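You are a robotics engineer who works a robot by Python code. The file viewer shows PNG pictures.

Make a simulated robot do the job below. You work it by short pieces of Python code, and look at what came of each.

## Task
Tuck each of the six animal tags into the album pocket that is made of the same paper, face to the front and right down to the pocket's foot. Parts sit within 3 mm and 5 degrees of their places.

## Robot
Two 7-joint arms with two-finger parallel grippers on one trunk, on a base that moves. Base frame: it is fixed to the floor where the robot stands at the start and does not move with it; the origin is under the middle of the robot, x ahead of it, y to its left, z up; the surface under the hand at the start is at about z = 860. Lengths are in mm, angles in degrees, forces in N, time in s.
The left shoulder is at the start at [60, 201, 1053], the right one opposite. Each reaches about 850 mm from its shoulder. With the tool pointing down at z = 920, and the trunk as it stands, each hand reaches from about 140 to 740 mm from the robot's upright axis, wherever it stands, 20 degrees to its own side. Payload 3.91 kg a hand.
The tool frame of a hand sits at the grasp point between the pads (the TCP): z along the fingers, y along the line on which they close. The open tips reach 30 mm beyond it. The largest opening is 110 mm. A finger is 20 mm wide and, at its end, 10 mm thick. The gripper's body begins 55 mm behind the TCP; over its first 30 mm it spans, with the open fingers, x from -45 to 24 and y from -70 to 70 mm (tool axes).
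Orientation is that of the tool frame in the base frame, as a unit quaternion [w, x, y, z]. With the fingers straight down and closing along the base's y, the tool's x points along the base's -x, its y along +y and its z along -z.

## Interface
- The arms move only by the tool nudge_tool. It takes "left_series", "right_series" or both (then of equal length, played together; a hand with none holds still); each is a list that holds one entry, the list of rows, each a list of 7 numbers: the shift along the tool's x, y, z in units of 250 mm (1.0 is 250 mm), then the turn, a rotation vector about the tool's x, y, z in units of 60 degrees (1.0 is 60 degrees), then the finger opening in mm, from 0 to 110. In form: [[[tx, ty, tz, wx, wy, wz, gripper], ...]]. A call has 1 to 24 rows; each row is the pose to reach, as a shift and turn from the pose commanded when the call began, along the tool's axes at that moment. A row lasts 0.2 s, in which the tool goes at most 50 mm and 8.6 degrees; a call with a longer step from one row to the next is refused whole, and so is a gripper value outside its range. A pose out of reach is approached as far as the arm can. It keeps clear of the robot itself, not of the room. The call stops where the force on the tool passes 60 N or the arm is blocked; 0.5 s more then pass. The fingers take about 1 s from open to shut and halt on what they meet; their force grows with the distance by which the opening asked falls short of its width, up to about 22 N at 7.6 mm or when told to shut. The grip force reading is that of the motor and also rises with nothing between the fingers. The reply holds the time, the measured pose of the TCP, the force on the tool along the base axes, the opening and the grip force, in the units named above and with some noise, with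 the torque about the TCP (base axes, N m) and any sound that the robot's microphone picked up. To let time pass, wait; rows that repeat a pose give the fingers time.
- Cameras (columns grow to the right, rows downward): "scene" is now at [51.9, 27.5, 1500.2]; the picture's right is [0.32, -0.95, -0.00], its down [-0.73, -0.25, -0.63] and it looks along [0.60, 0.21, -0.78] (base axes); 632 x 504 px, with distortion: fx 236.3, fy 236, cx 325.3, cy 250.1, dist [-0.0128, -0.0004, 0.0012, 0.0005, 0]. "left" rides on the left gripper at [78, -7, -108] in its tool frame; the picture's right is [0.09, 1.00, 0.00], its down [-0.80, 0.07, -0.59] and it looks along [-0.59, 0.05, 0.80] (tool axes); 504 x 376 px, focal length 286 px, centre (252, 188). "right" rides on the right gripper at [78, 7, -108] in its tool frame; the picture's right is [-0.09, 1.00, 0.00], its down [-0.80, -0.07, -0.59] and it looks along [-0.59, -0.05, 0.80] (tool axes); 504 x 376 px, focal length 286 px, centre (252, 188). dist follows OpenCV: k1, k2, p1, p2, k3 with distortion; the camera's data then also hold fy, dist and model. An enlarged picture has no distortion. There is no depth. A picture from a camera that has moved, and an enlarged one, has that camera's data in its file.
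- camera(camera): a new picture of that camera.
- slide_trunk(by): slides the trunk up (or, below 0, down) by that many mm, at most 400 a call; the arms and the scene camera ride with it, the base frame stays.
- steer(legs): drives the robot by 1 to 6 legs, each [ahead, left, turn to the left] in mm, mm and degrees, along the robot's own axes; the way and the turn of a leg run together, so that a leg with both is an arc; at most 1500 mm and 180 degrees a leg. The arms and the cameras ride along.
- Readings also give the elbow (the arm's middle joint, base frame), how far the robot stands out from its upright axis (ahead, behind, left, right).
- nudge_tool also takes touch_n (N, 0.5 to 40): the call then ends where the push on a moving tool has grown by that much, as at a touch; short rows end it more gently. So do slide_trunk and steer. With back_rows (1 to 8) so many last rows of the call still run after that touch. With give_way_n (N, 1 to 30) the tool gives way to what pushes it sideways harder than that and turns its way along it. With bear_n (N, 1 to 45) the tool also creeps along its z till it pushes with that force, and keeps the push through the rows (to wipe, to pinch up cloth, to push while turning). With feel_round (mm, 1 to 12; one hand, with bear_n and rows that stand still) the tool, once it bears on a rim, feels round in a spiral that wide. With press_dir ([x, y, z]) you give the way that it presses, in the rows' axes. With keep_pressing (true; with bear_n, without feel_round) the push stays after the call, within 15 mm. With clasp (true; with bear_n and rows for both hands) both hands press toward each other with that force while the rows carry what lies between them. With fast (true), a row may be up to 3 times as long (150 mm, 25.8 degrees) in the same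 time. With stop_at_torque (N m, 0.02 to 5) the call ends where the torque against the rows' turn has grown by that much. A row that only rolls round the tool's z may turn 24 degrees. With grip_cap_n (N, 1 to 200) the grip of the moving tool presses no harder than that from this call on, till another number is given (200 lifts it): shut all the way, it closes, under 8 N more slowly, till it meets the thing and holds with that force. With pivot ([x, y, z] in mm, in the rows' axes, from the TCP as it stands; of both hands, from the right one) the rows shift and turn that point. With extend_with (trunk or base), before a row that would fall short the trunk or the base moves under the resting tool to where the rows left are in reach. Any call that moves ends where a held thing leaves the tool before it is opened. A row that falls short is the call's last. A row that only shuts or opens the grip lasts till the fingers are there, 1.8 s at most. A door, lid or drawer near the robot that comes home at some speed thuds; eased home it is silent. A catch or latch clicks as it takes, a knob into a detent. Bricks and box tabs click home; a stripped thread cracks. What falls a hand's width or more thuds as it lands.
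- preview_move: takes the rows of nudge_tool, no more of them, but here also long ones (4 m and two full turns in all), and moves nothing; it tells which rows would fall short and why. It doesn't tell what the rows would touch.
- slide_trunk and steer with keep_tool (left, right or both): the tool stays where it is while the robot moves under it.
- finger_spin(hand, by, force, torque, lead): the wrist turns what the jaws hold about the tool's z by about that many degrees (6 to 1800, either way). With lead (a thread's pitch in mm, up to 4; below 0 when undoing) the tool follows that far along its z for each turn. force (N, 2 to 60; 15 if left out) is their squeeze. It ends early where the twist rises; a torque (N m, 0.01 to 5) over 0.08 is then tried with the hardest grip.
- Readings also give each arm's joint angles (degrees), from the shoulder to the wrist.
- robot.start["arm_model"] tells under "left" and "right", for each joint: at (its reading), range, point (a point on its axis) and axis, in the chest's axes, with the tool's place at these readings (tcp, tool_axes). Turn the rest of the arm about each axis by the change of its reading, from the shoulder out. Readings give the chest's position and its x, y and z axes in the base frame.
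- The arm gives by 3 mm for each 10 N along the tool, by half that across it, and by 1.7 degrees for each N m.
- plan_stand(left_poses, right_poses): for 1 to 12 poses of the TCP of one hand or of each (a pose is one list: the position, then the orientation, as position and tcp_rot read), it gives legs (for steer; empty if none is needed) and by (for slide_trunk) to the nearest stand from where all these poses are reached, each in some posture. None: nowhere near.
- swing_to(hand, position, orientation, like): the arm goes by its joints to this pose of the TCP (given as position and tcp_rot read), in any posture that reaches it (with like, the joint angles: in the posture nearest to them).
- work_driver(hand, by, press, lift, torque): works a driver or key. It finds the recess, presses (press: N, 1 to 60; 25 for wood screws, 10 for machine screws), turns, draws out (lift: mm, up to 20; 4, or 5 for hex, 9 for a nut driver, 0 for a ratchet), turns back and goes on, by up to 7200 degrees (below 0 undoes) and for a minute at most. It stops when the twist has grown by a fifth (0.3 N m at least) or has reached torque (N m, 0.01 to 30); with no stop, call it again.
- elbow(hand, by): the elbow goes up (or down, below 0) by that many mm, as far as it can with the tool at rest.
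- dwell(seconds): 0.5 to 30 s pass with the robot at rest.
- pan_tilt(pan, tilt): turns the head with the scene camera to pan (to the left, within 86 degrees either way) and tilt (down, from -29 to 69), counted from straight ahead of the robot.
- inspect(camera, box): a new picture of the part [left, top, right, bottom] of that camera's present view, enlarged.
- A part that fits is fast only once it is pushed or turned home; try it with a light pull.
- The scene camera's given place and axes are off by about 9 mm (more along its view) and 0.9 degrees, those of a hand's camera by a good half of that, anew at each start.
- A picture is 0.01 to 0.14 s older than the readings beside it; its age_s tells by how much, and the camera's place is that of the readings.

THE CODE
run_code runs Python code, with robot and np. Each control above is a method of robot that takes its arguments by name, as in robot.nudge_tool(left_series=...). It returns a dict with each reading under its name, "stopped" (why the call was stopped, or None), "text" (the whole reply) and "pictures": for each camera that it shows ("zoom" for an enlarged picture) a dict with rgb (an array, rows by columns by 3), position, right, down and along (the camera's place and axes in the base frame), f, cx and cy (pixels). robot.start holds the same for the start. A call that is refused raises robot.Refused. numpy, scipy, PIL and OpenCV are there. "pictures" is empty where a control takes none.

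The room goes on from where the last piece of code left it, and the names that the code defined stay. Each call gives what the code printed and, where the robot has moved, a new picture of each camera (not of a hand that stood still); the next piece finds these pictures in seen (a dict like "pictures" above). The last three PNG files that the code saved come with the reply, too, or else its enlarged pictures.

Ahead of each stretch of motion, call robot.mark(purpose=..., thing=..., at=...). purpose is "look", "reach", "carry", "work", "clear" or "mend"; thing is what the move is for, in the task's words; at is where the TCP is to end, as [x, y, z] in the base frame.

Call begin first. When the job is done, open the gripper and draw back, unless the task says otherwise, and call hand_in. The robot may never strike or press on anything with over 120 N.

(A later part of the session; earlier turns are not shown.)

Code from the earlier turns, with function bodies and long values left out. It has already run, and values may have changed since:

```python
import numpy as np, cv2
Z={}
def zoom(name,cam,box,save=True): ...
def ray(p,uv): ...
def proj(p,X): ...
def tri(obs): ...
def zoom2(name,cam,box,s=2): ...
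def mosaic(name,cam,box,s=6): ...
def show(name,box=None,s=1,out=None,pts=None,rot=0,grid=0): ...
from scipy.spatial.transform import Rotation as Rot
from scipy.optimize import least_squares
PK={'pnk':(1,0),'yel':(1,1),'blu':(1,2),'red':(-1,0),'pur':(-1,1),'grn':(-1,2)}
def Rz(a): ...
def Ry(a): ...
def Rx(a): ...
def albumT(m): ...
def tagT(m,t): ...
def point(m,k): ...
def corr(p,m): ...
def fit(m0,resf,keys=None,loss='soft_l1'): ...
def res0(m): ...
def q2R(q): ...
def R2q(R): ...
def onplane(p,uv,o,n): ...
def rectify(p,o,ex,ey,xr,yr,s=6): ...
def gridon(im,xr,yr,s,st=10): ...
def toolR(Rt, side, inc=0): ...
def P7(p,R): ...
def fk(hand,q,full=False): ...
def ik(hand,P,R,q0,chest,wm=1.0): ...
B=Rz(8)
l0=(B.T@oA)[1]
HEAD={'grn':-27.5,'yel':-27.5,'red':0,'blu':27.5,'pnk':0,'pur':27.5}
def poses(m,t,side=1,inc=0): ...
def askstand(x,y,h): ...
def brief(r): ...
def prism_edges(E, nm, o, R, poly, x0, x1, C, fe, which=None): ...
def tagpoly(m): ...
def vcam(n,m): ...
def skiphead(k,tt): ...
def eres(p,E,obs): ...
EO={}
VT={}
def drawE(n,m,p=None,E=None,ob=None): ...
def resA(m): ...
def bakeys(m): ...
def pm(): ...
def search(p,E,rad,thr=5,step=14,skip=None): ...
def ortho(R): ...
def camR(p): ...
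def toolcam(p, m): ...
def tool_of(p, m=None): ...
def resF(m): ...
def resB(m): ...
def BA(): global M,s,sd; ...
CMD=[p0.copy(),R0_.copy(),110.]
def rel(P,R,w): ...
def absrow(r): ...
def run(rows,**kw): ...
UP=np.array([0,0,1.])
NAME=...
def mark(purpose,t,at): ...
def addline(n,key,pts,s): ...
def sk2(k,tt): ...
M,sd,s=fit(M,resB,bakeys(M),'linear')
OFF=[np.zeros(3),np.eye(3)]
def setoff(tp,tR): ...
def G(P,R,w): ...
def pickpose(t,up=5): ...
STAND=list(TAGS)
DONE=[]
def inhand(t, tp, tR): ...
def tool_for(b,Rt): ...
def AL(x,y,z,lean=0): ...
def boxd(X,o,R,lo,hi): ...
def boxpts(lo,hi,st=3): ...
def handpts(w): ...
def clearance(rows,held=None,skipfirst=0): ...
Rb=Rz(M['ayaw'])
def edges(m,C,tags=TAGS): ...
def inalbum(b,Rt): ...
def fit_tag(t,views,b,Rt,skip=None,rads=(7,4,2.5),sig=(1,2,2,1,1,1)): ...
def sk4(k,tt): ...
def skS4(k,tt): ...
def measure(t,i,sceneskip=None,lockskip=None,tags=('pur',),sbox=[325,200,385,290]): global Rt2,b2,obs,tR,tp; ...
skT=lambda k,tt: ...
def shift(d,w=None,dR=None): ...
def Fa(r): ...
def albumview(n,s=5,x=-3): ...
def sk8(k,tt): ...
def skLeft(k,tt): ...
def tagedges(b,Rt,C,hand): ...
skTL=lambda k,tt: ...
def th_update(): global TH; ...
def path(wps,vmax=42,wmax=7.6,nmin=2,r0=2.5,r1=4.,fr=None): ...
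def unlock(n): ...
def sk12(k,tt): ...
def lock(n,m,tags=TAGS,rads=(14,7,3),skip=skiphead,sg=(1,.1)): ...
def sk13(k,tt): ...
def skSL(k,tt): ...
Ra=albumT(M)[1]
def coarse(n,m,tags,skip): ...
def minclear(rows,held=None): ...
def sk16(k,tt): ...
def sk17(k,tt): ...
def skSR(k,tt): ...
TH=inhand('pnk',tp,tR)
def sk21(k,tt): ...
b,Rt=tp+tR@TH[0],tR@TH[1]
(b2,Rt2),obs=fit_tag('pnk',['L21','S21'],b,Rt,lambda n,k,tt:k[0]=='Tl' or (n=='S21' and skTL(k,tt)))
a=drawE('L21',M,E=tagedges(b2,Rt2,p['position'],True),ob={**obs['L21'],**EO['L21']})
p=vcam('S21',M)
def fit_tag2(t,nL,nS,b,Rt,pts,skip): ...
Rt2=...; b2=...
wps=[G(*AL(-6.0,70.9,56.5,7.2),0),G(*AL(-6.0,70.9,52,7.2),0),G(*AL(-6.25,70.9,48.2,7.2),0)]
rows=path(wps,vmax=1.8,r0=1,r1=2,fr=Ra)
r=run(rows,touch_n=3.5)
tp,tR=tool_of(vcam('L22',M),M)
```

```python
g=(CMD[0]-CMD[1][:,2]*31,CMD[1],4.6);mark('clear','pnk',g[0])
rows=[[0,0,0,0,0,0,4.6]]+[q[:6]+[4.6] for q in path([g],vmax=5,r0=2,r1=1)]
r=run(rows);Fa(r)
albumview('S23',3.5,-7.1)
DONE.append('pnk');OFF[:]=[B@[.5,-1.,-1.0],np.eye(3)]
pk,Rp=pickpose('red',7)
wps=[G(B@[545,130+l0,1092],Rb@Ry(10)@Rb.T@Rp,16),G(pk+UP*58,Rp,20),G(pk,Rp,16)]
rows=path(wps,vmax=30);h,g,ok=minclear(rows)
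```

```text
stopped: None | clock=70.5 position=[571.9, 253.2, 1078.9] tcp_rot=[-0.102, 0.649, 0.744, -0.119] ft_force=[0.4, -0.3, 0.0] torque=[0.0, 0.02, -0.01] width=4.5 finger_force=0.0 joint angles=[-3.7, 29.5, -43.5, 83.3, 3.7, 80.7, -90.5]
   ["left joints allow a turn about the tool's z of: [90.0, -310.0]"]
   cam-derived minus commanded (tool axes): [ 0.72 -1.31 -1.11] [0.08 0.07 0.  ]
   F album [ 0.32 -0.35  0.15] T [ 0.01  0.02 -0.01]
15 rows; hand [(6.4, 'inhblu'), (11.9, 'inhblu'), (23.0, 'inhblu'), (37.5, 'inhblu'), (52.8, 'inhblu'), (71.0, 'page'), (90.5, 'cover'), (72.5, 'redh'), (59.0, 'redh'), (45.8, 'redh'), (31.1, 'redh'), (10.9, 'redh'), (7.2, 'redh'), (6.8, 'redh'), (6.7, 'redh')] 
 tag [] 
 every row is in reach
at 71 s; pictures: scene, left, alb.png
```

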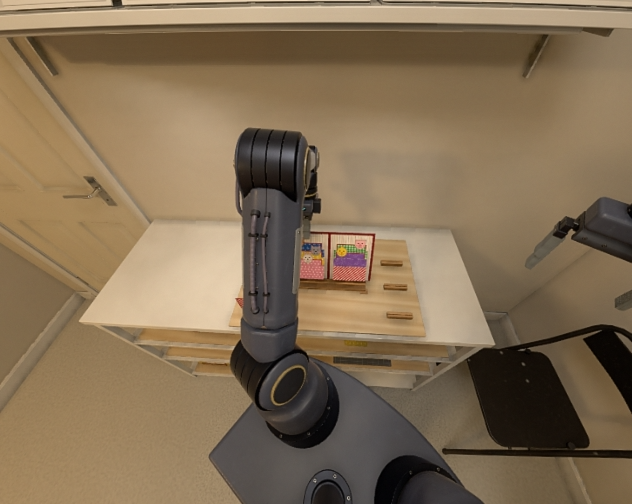

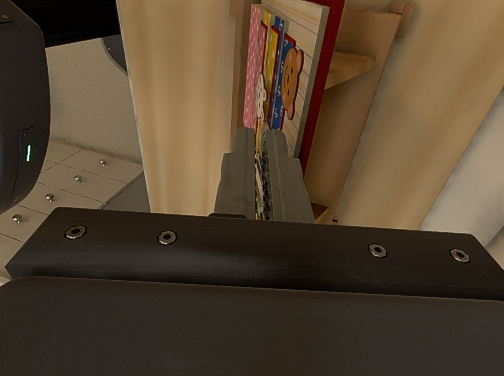

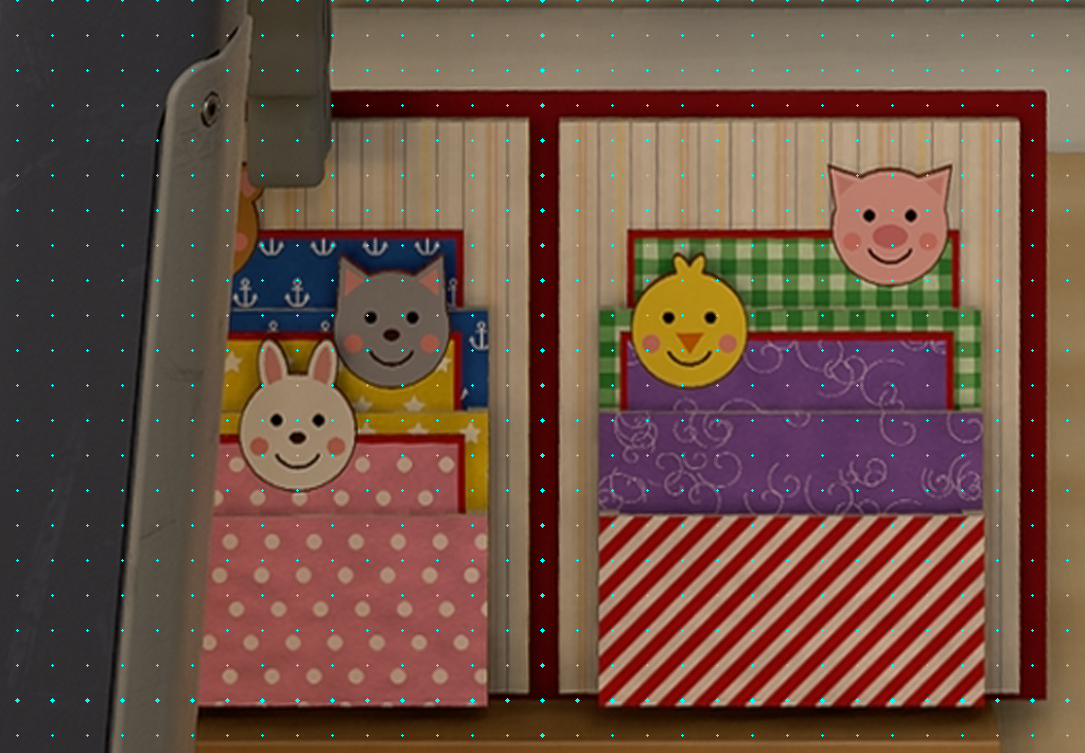

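```python
mark('reach','red',pk);r=run(rows)
mosaic('L24','left',[104,0,504,225],4);VT['L24']=list(STAND)
tp,tR=tool_of(Z['L24']);print('grip point in tool',tR.T@(pk-tp),np.degrees(Rot.from_matrix(tR.T@Rp).as_rotvec()))
show(drawE('L24',M),s=.8,out='o')
```

```text
stopped: None | clock=74.0 position=[375.3, 390.9, 977.8] tcp_rot=[0.0, 0.658, 0.753, 0.0] ft_force=[0.4, 0.2, 0.3] torque=[0.02, -0.02, 0.0] width=16.8 finger_force=0.1 joint angles=[-0.2, 4.9, -66.8, 130.3, -7.2, 29.5, -115.6]
   ["left joints allow a turn about the tool's z of: [60.0, -360.0]"]
   cam-derived minus commanded (tool axes): [ 1.6  -2.21 -1.12] [-0.01  0.05  0.11]
grip point in tool [-0.6   1.71  0.11] [ 0.01 -0.05 -0.11]
at 74 s; pictures: scene, left, o.png
```

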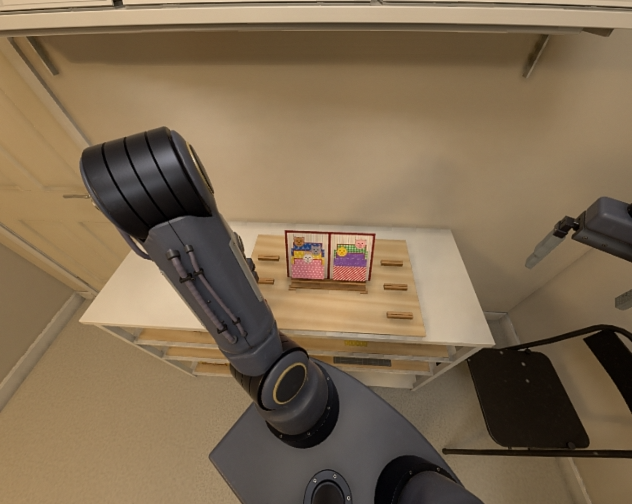

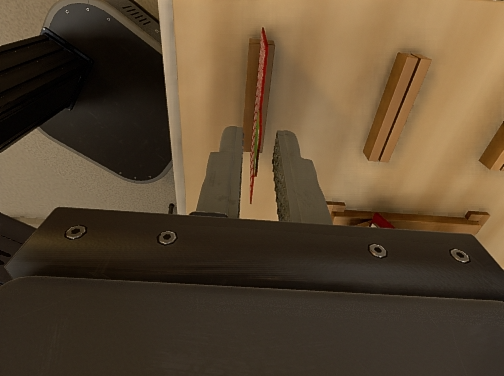

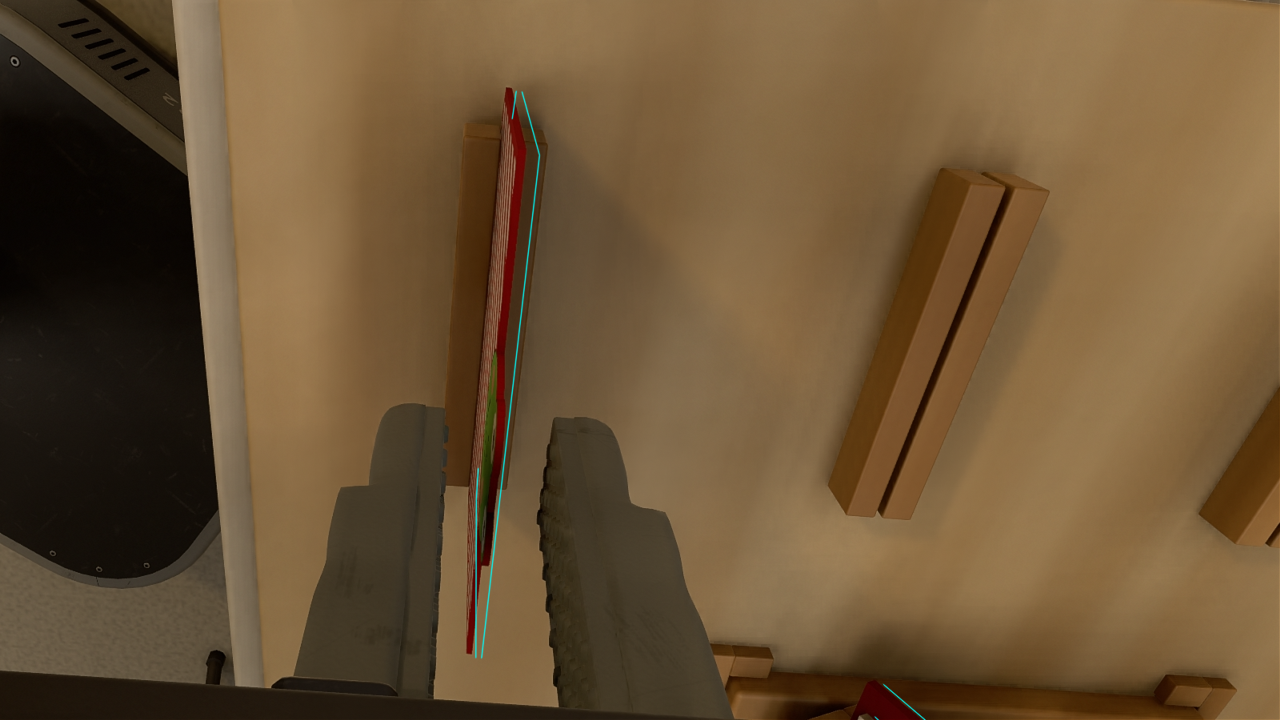

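```python
TH=inhand('red',tp,tR);TH[0][0]+=.7;print(TH[0])
r=run([[0,0,0,0,0,0,0.]])
OFF[:]=[B@[.5,-1.1,-.6],np.eye(3)]
wps=[(CMD[0]+UP*28,CMD[1],0),G(*tool_for(B@[445,195+l0,935],Rb@Ry(3)),0),G(*AL(-62,30,62,12),0),G(*AL(-23,-56,66,8),0),G(*AL(-9,-70.9,60.5,7.2),0)]
rows=path(wps,vmax=32);h,g,ok=minclear(rows,'red')
if h>4 and g>1.5 and ok:
    mark('carry','red',AL(-6.5,-71,48.5,7.2)[0]);r=run(rows);STAND.remove('red')
    mosaic('L25','left',[184,0,352,126],6);mosaic('S25','scene',[280,200,385,284],6);VT['L25']=[]
    show(drawE('L25',M),s=1.,out='o');show('S25',s=1.5);show('L25',[400,30,700,400],s=3,out='o2')
```

```text
[  0.     0.   109.04]
stopped: None | clock=74.8 position=[376.0, 390.9, 975.7] tcp_rot=[0.0, 0.658, 0.753, 0.0] ft_force=[1.0, -1.0, 0.1] torque=[0.0, 0.08, 0.01] width=0.2 finger_force=20.7 joint angles=[0.2, 5.2, -66.6, 130.3, -6.6, 29.4, -116.1]
   ['left_mean force: [-0.16, -0.22, 0.21]', 'right_mean force: [0.3, 0.0, 0.04]', "left joints allow a turn about the tool's z of: [60.0, -360.0]"]
   cam-derived minus commanded (tool axes): [ 1.47 -0.83 -0.77] [0.03 0.08 0.07]
15 rows; hand [(109.9, 'cover'), (114.9, 'cover'), (112.1, 'page'), (97.8, 'page'), (90.4, 'inhblu'), (84.7, 'cover'), (79.9, 'cover'), (76.6, 'cover'), (67.7, 'inhyel'), (56.1, 'inhyel'), (42.3, 'inhpur'), (28.5, 'page'), (16.9, 'inhgrn'), (8.0, 'inhgrn'), (5.8, 'inhgrn')] 
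 tag [(97.0, 'ledge'), (97.0, 'ledge'), (89.0, 'ledge'), (77.3, 'ledge'), (73.0, 'ledge'), (71.7, 'ledge'), (71.5, 'ledge'), (65.4, 'Ppnk'), (55.9, 'Ppnk'), (45.3, 'inhpnk'), (32.4, 'inpnk'), (21.0, 'Ppur'), (10.7, 'Ppur'), (3.8, 'Ppur'), (1.8, 'Ppur')] 
 every row is in reach
stopped: None | clock=78.3 position=[584.3, 112.4, 1061.4] tcp_rot=[-0.104, 0.65, 0.744, -0.117] ft_force=[1.6, 0.3, -0.1] torque=[-0.01, 0.0, 0.0] width=0.2 finger_force=19.7 joint angles=[-11.3, 37.6, -33.6, 79.4, 6.1, 79.3, -73.1]
   ["left joints allow a turn about the tool's z of: [110.0, -280.0]"]
   cam-derived minus commanded (tool axes): [ 1.72 -0.85 -2.74] [0.28 0.19 0.12]
at 78 s; pictures: scene, left, o.png, S25.png, o2.png
```

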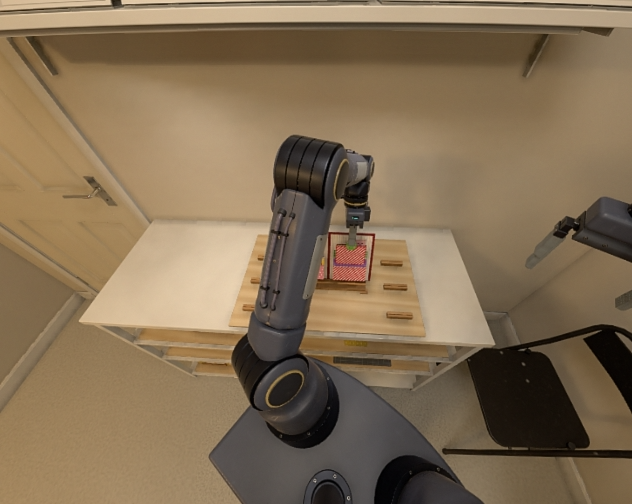

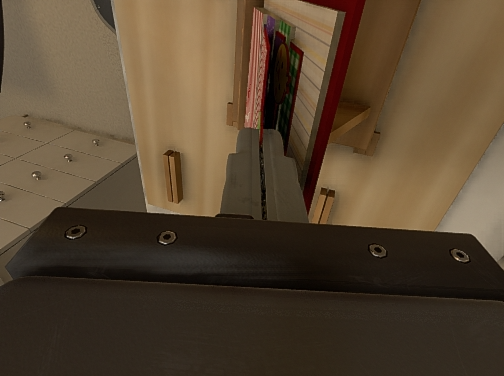

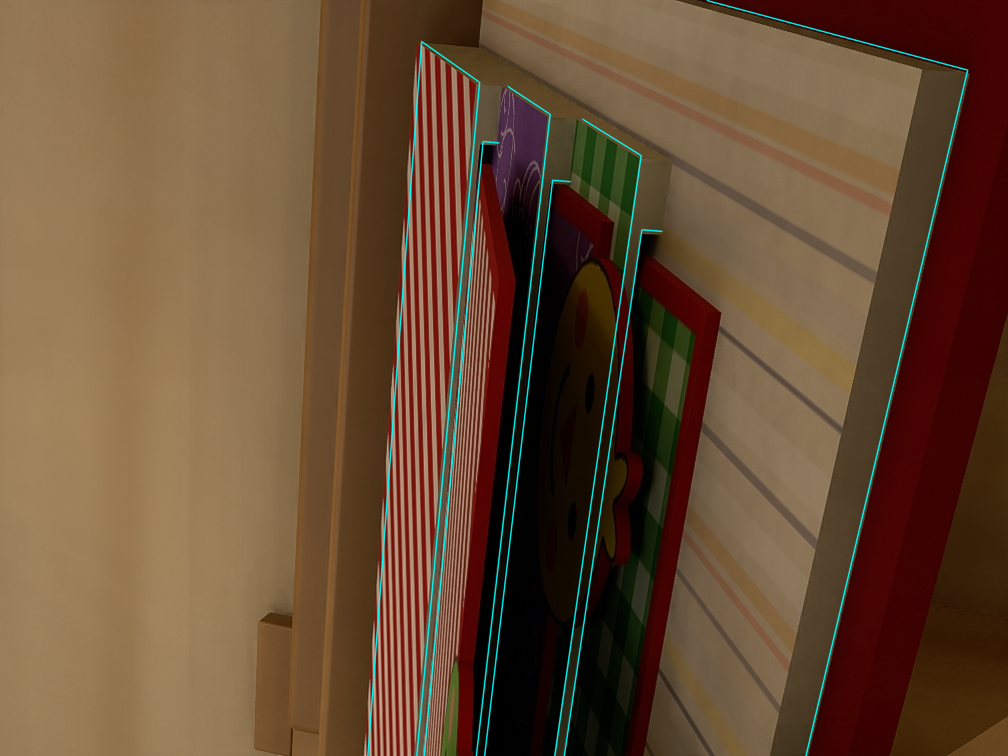

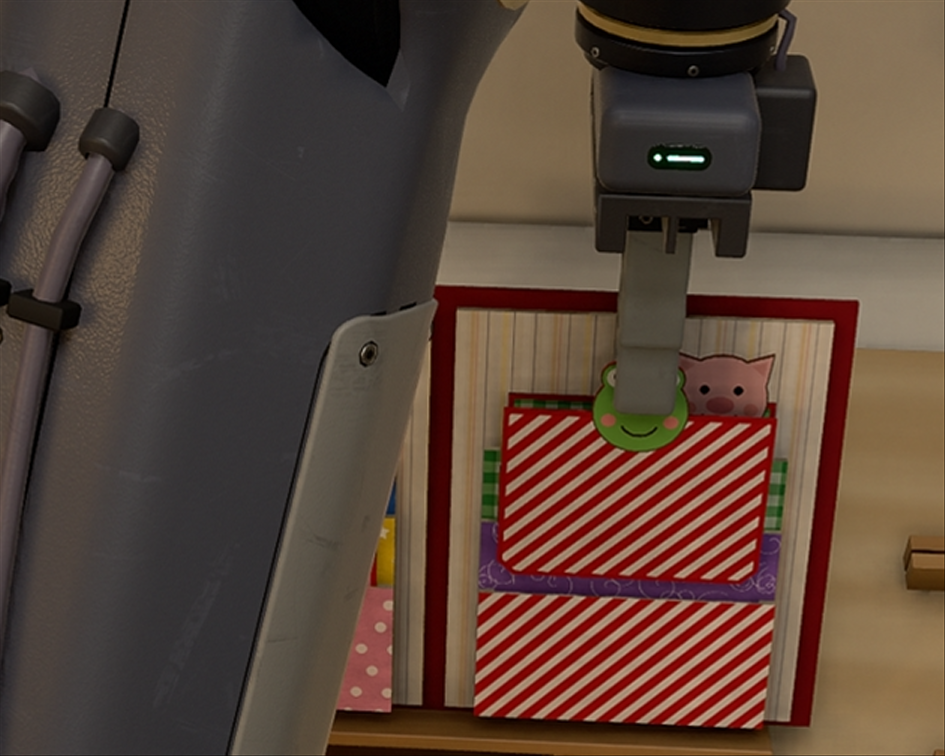

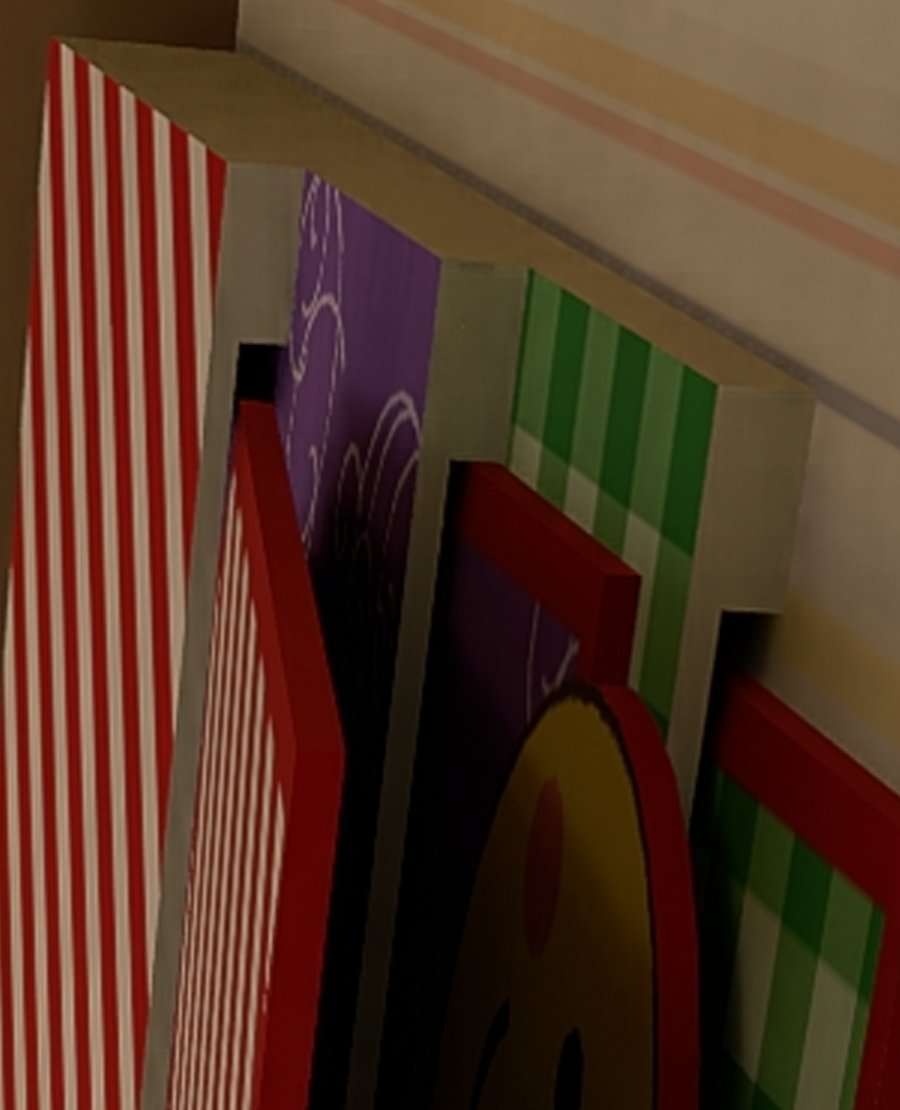

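```python
def sk25(k,tt): return not(k in[('Sred',3),('Spur',3),('Sgrn',3),('pgR',0),('pgR',3),('Pgrn',3),('Ppur',3),('Pred',3)] or (k in[('Sgrn',0),('Spur',0),('Pgrn',0),('Ppur',0)] and tt<.09))
coarse('L25',M,[],sk25);lock('L25',M,[],(6,4,3),sk25);lock('S25',M,[],(4,3),lambda k,tt:skSR(k,tt) or (k==('cov',0) and tt<.82))
tp,tR=tool_of(vcam('L25',M),M);b,Rt=tp+tR@TH[0],tR@TH[1];print('predicted',*inalbum(b,Rt))
b2,Rt2=fit_tag2('red','L25','S25',b,Rt,[([-.6,47.9,6],(400+241/3,30+401/3)),([-.6,47.9,72],(400+298/3,30+749/3))],lambda k,tt:k[1]==0)
if np.linalg.norm(b2-b)<1.8:
    th_update();unlock('L25');unlock('S25')
    wps=[G(*AL(-6.0,-70.9,56.5,7.1),0),G(*AL(-6.0,-70.9,52,7.1),0),G(*AL(-6.25,-70.9,48.5,7.1),0)]
    rows=path(wps,vmax=1.8,r0=1,r1=2,fr=Ra);print(len(rows));mark('carry','red',wps[-1][0])
    r=run(rows,touch_n=3.5);Fa(r)
    mosaic('L26','left',[184,0,352,126],6);coarse('L26',M,[],sk25);lock('L26',M,[],(7,4,3),sk25)
    tp,tR=tool_of(vcam('L26',M),M);print('tag',*inalbum(tp+tR@TH[0],tR@TH[1]),'finger corners',inalbum(tp+tR@[0,10.6,30],tR)[0],inalbum(tp+tR@[0,15.2,2],tR)[0]);unlock('L26')
    show('L26',[380,0,880,556],s=1.7,out='o');albumview('S26',3.5,-8)
```

```text
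coarse [2411.3    0.1   -0.5]
L25 50 med 0.26 [-2.38  0.25 -2.51 -0.19  0.55  0.42]
S25 96 med 0.12 [ 0.12  0.01 -0.12 -0.06 -0.   -0.05]
predicted [-10.1  -69.34  65.2 ] [ 0.07 -7.63 -0.13]
delta [ 0.75 -0.36  0.58 -0.16 -0.57 -0.07] corner res [-0.17  1.74  0.02  0.45] {('T', 1): -0.8, ('T', 3): 0.6, ('T', 5): 0.9} 
 tag [ -9.43 -69.71  65.88] [-0.08 -8.2  -0.21]
12
stopped: stopped in row 11 (left hand): the force on the tool changed by as much as was asked; the commanded pose now lies on the row's line, as far along as the tool got | clock=81.0 position=[582.6, 108.4, 1046.6] tcp_rot=[-0.11, 0.648, 0.744, -0.123] ft_force=[0.0, 0.0, -0.1] torque=[-0.01, 0.08, -0.03] width=0.2 finger_force=20.6 joint angles=[-10.3, 39.2, -32.8, 79.5, 6.8, 78.5, -73.1]
   ["left joints allow a turn about the tool's z of: [110.0, -280.0]", "stopped in row 11 (left hand): the force on the tool changed by as much as was asked; the commanded pose now lies on the row's line, as far along as the tool got"]
   cam-derived minus commanded (tool axes): [-0.86 -1.16 -5.86] [0.02 0.08 0.07]
   F album [ 0.04  0.   -0.09] T [ 0.01  0.08 -0.03]
coarse [2539.43    0.5    -1.25]
L26 40 med 0.08 [ 0.32 -0.82 -0.52  0.04  0.    0.01]
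tag [ -6.01 -73.14  49.1 ] [ 0.05 -6.65  0.06] finger corners [ -4.53 -73.14 128.15] [ -2.92 -73.26 156.48]
at 81 s; pictures: scene, left, o.png, alb.png
```

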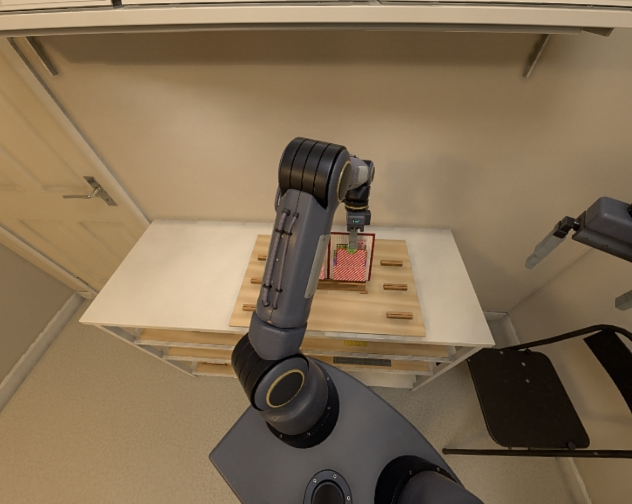

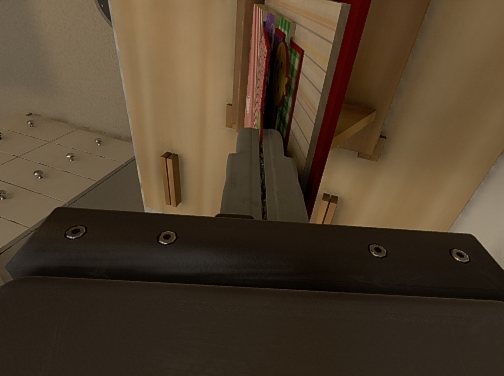

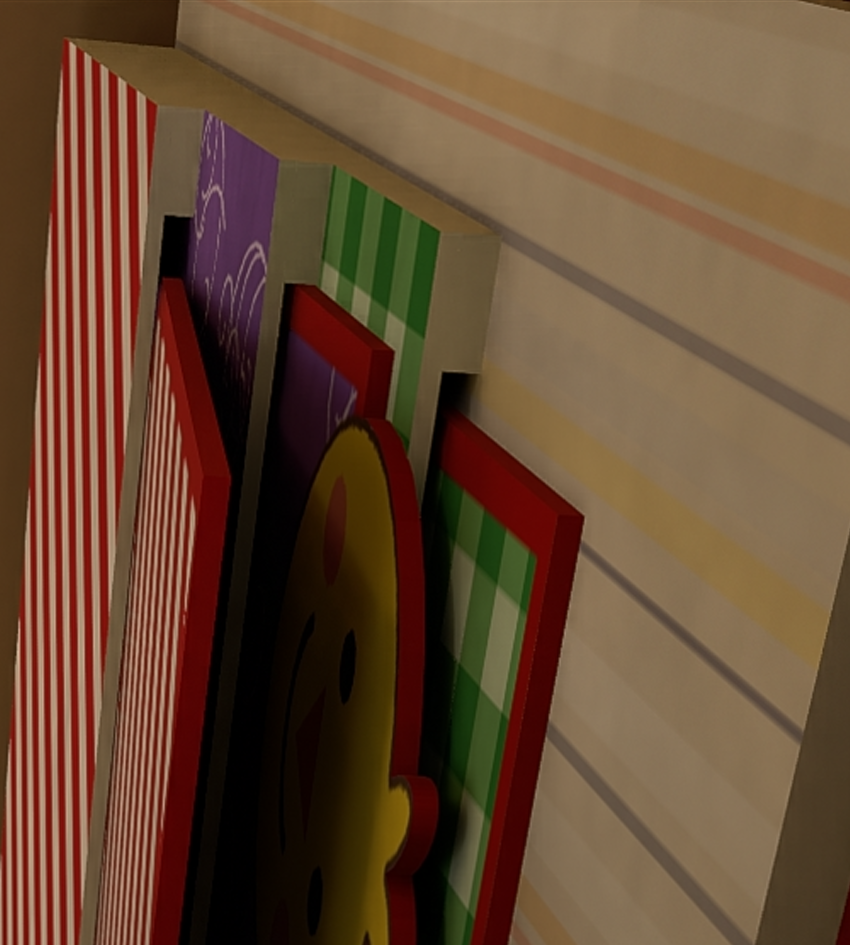

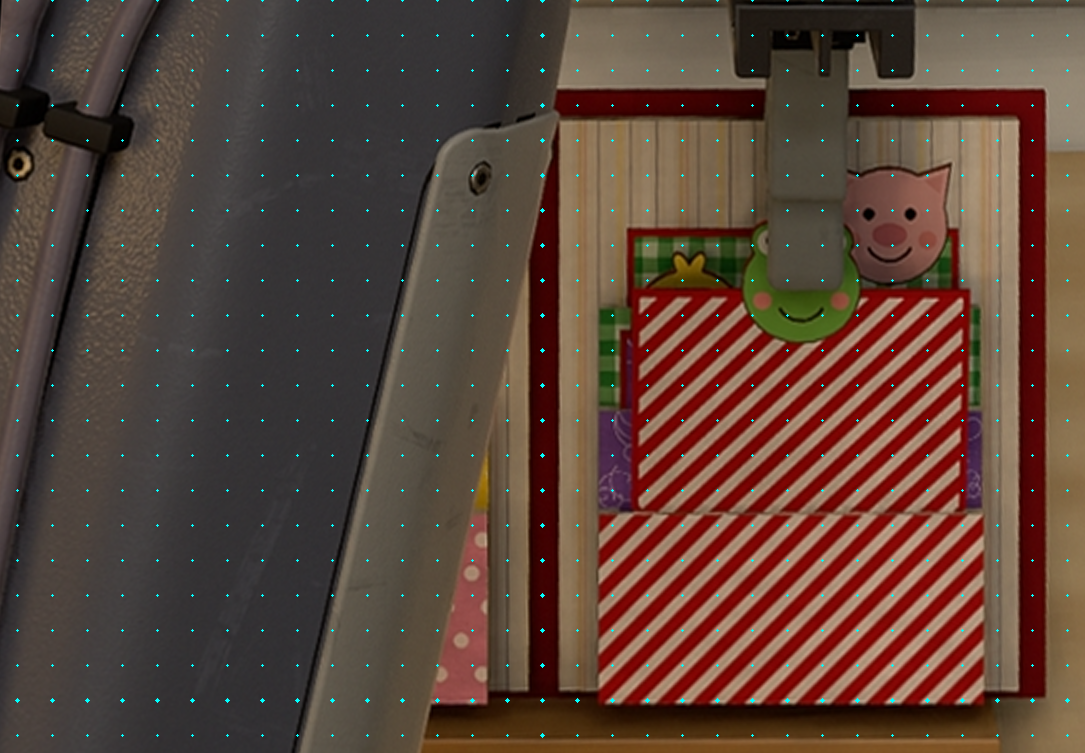

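```python
coarse('L26',M,[],sk25);lock('L26',M,[],(4,3),sk25);lock('S26',M,[],(4,3),lambda k,tt:skSR(k,tt) or (k==('cov',0) and tt<.82))
tp,tR=tool_of(vcam('L26',M),M);TH=(np.array([0,0,109.04]),np.array([[0,1,0],[1,0,0],[0,0,-1.]]))
b,Rt=tp+tR@TH[0],tR@TH[1];print('predicted',*inalbum(b,Rt))
b2,Rt2=fit_tag2('red','L26','S26',b,Rt,[([-.6,47.9,6],(380+163/1.7,279/1.7)),([-.6,47.9,72],(380+203/1.7,475/1.7))],lambda k,tt:k[1] not in(1,5) or (k[1]==1 and tt>.92) or (k[1]==5 and tt<.08))
```

```text
coarse [2539.43    0.5    -1.25]
L26 40 med 0.08 [ 0.32 -0.82 -0.52  0.04  0.    0.01]
S26 95 med 0.11 [ 0.07 -0.01 -0.3  -0.05 -0.   -0.06]
predicted [ -6.7  -72.79  48.44] [ 0.26 -6.08  0.1 ]
delta [ 0.3  -0.39 -0.43 -0.15 -0.13 -0.02] corner res [-0.09  0.08  0.04  0.01] {('T', 1): 0.0, ('T', 5): 0.3} 
 tag [ -6.35 -73.17  48.04] [ 0.12 -6.21  0.07]
at 81 s; pictures: none, as the robot has not moved
```

```python
th_update();unlock('L26');unlock('S26')
g=G(*AL(-6.5,-70.9,48.3,6.8),0);mark('mend','red',g[0])
rows=path([g],vmax=1.2,r0=1,r1=1.5,fr=Ra);r=run(rows,touch_n=3.5);Fa(r)
mosaic('L27','left',[184,0,352,126],6);coarse('L27',M,[],sk25);lock('L27',M,[],(4,3),sk25)
tp,tR=tool_of(vcam('L27',M),M);print('tag',*inalbum(tp+tR@TH[0],tR@TH[1]),'finger corners',inalbum(tp+tR@[0,10.6,30],tR)[0],inalbum(tp+tR@[0,15.2,2],tR)[0]);unlock('L27')
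show('L27',[380,0,880,556],s=1.4,out='o');albumview('S27',3.5,-8)
```

```text
stopped: None | clock=82.5 position=[581.6, 111.1, 1048.2] tcp_rot=[-0.106, 0.648, 0.744, -0.121] ft_force=[-1.3, -0.9, 0.0] torque=[-0.02, 0.08, -0.01] width=0.2 finger_force=20.3 joint angles=[-10.3, 38.6, -33.0, 80.5, 6.6, 77.6, -73.3]
   ["left joints allow a turn about the tool's z of: [110.0, -280.0]"]
   cam-derived minus commanded (tool axes): [1.73 0.29 1.71] [ 0.15  0.02 -0.01]
   F album [-1.28 -0.71 -0.6 ] T [-0.    0.08 -0.01]
coarse [2685.3     0.5     0.75]
L27 46 med 0.09 [ 0.44  1.01 -0.31 -0.    0.   -0.02]
tag [ -6.17 -70.86  47.57] [-0.02 -6.64  0.03] finger corners [ -4.95 -70.64 127.7 ] [ -3.55 -70.7  156.04]
at 82 s; pictures: scene, o.png, alb.png
```

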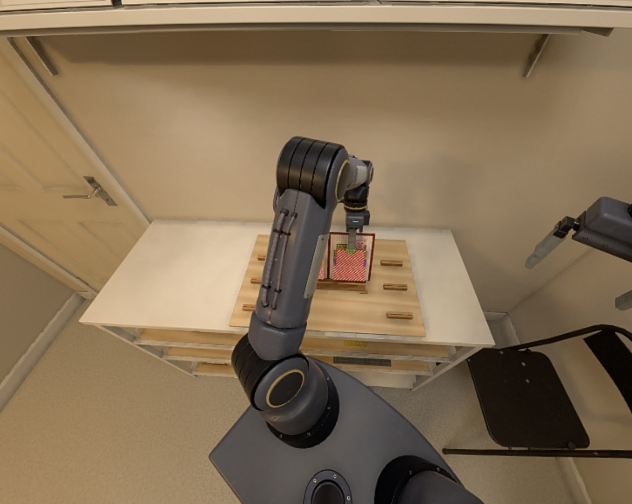

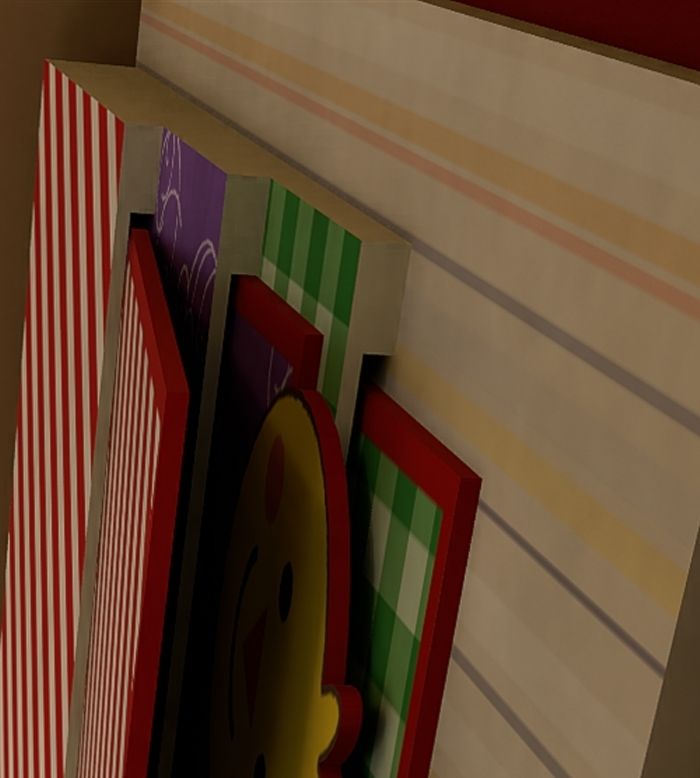

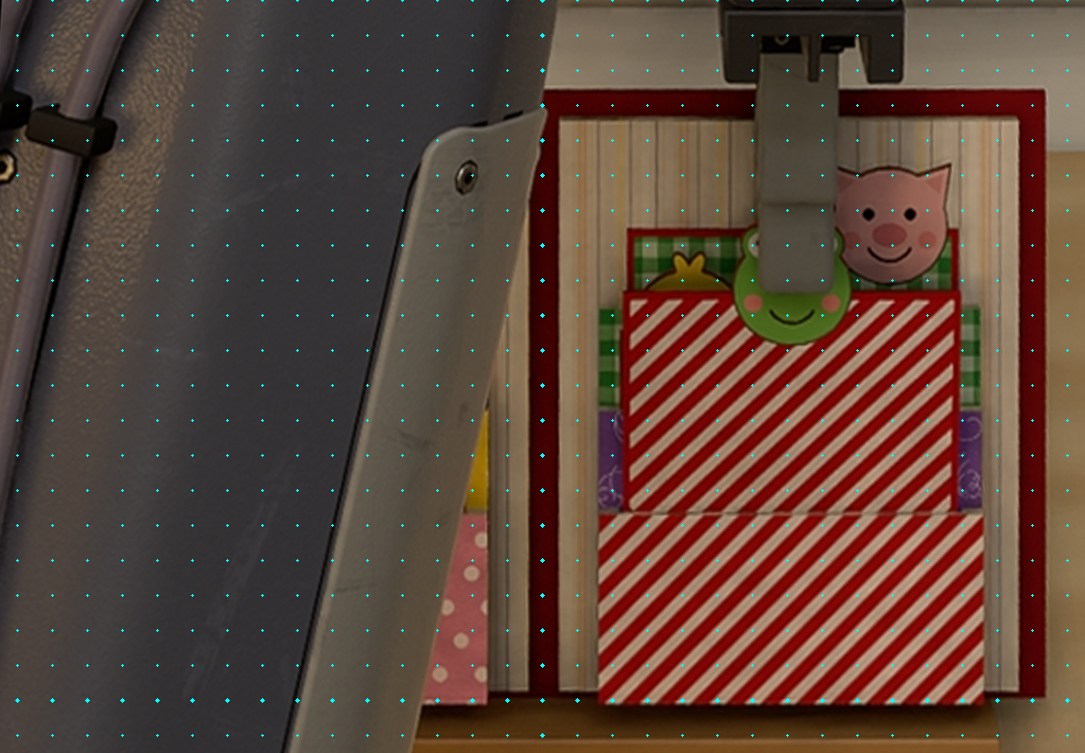

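```python
g=(CMD[0]-CMD[1][:,2]*28,CMD[1],4.4);mark('clear','red',g[0])
rows=[[0,0,0,0,0,0,4.4]]+[q[:6]+[4.4] for q in path([g],vmax=5,r0=2,r1=1)]
r=run(rows);Fa(r)
albumview('S28',3.5,-7.1)
DONE.append('red');Rp=toolR(Rb,1)
wps=[shift([-22,6,28],12),(B@[500,60+l0,1160],Rb@Ry(6)@Rb.T@Rp,80),(B@[450,200+l0,1190],Rp,110)]
rows=path(wps,vmax=36);h,g,ok=minclear(rows)
```

```text
stopped: None | clock=84.7 position=[590.7, 112.5, 1074.5] tcp_rot=[-0.105, 0.648, 0.745, -0.119] ft_force=[0.3, -0.4, 0.0] torque=[-0.01, 0.0, 0.0] width=4.5 finger_force=0.0 joint angles=[-10.3, 37.5, -32.9, 76.5, 5.8, 82.3, -72.9]
   ["left joints allow a turn about the tool's z of: [110.0, -280.0]"]
   cam-derived minus commanded (tool axes): [3.44 1.05 1.25] [-0.04  0.03 -0.03]
   F album [ 0.22 -0.44  0.1 ] T [-0.01  0.   -0.  ]
14 rows; hand [(7.2, 'inhgrn'), (16.9, 'page'), (33.7, 'cover'), (49.2, 'cover'), (63.2, 'cover'), (77.0, 'cover'), (90.5, 'cover'), (103.2, 'cover'), (114.9, 'cover'), (125.9, 'cover'), (135.8, 'cover'), (144.8, 'cover'), (152.0, 'cover'), (155.8, 'cover')] 
 tag [] 
 every row is in reach
at 85 s; pictures: scene, left, alb.png
```

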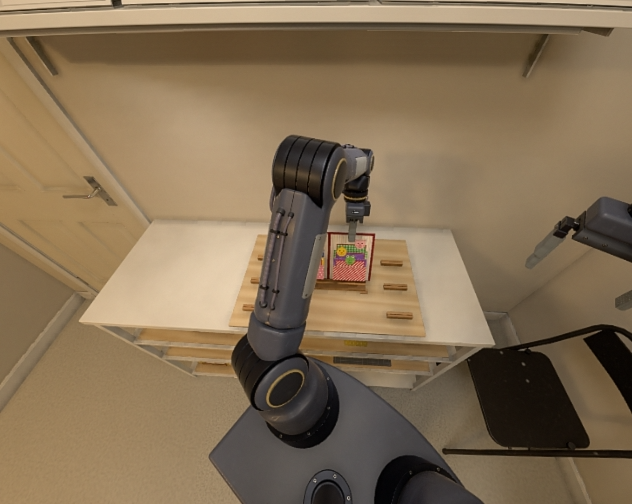

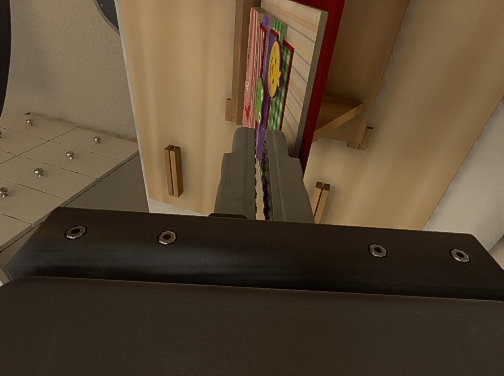

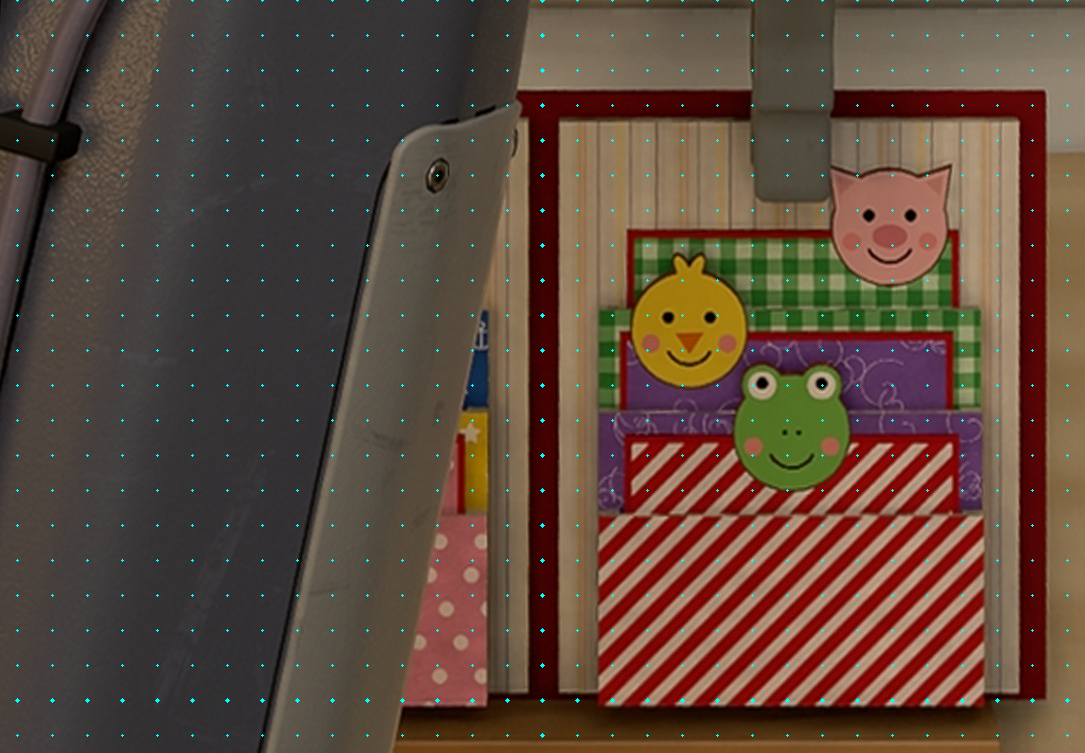

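```python
mark('clear','red',wps[-1][0]);r=run(rows)
mosaic('S29','scene',[235,205,445,345],6)
lock('S29',M,[],(4,3),lambda k,tt:not(k[0] in('cov','pgL','pgR') or (k[0][0]=='P' and k[1]!=0)))
p=vcam('S29',M);o,Ra=albumT(M)
for t,(s_,i) in PK.items():
    b=o+Ra@[-(2-i)*M['lay']-.6,s_*M['po'],3+i*28];x=np.zeros(3)
    pose=lambda x:(b+Ra@[0,x[0],x[1]],Ra@Rx(x[2]))
    for rad in (4,2.5):
        ob=search(p,tagedges(*pose(x),p['position'],False),rad,step=6,skip=lambda k,tt:not((k[1]==0 and abs(48-96*tt-HEAD[t])>21) or (k[1]==1 and tt<.3) or (k[1]==5 and tt>.7)))
        x=least_squares(lambda x:eres(p,tagedges(*pose(x),p['position'],False),ob),x,loss='cauchy').x
    print(NAME[t],'side %.1f mm, depth in pocket %.1f mm, turn %.1f deg'%(x[0],50-x[1],x[2]))
show('S29',s=1.1)
```

```text
stopped: None | clock=88.7 position=[403.3, 363.3, 1187.1] tcp_rot=[-0.002, 0.656, 0.755, -0.001] ft_force=[-1.0, 0.5, 0.2] torque=[0.0, -0.01, 0.02] width=109.9 finger_force=0.0 joint angles=[-18.5, -29.3, -36.2, 109.4, -36.2, 89.4, -71.3]
   ["left joints allow a turn about the tool's z of: [120.0, -270.0]"]
   cam-derived minus commanded (tool axes): [1.23 0.54 2.72] [ 0.24  0.14 -0.07]
S29 225 med 0.12 [-0.05 -0.23 -0.43 -0.06  0.01 -0.  ]
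rabbit tag (pink dots) side -0.6 mm, depth in pocket 50.2 mm, turn -0.0 deg
cat tag (yellow stars) side 0.6 mm, depth in pocket 50.0 mm, turn -0.1 deg
bear tag (blue anchors) side 0.2 mm, depth in pocket 50.2 mm, turn -0.0 deg
frog tag (red stripes) side -0.3 mm, depth in pocket 50.0 mm, turn 0.0 deg
chick tag (purple swirls) side 0.9 mm, depth in pocket 50.0 mm, turn -0.0 deg
pig tag (green check) side -1.1 mm, depth in pocket 50.1 mm, turn -0.0 deg
at 89 s; pictures: scene, left, S29.png
```

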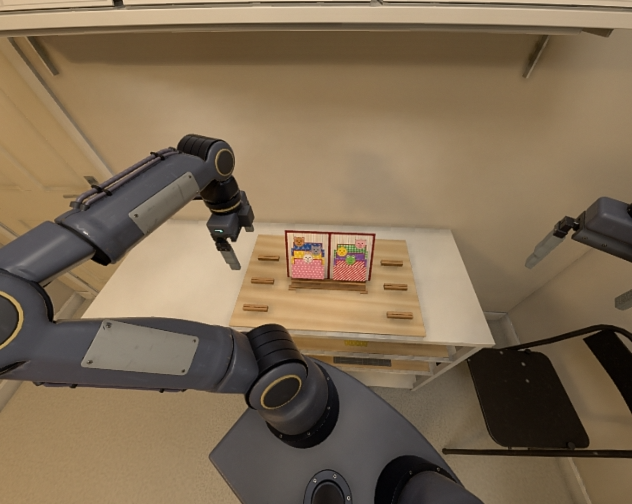

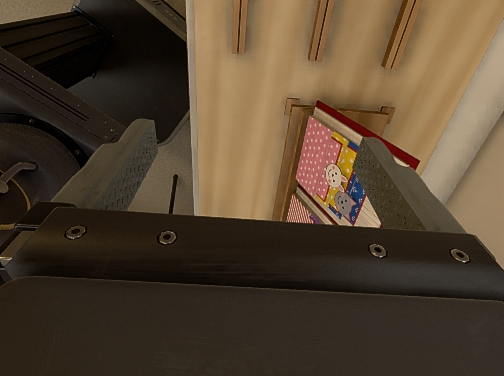

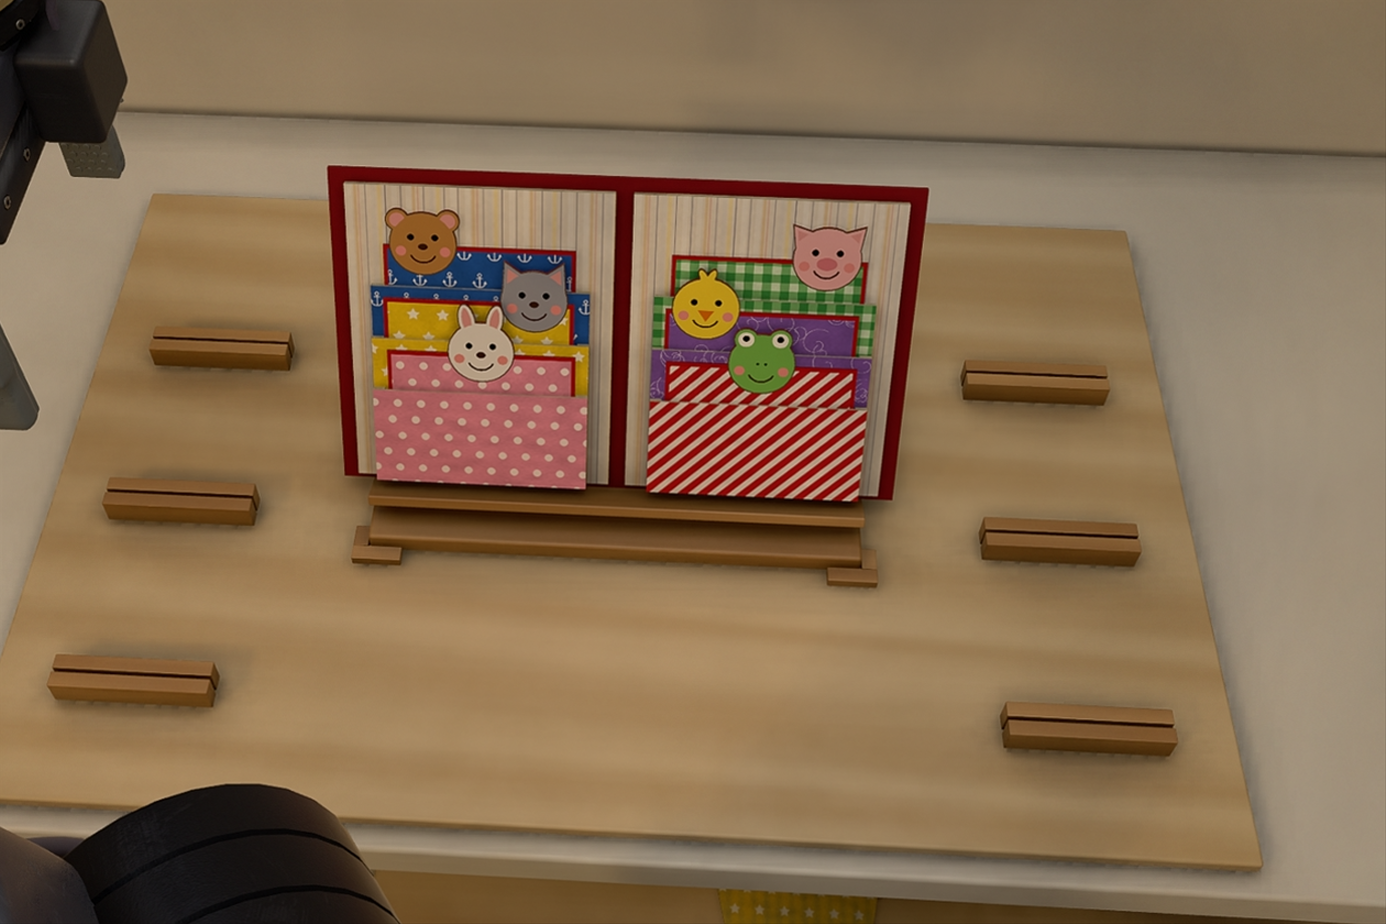

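Request:
hand_in()

```text
Handed in.
```

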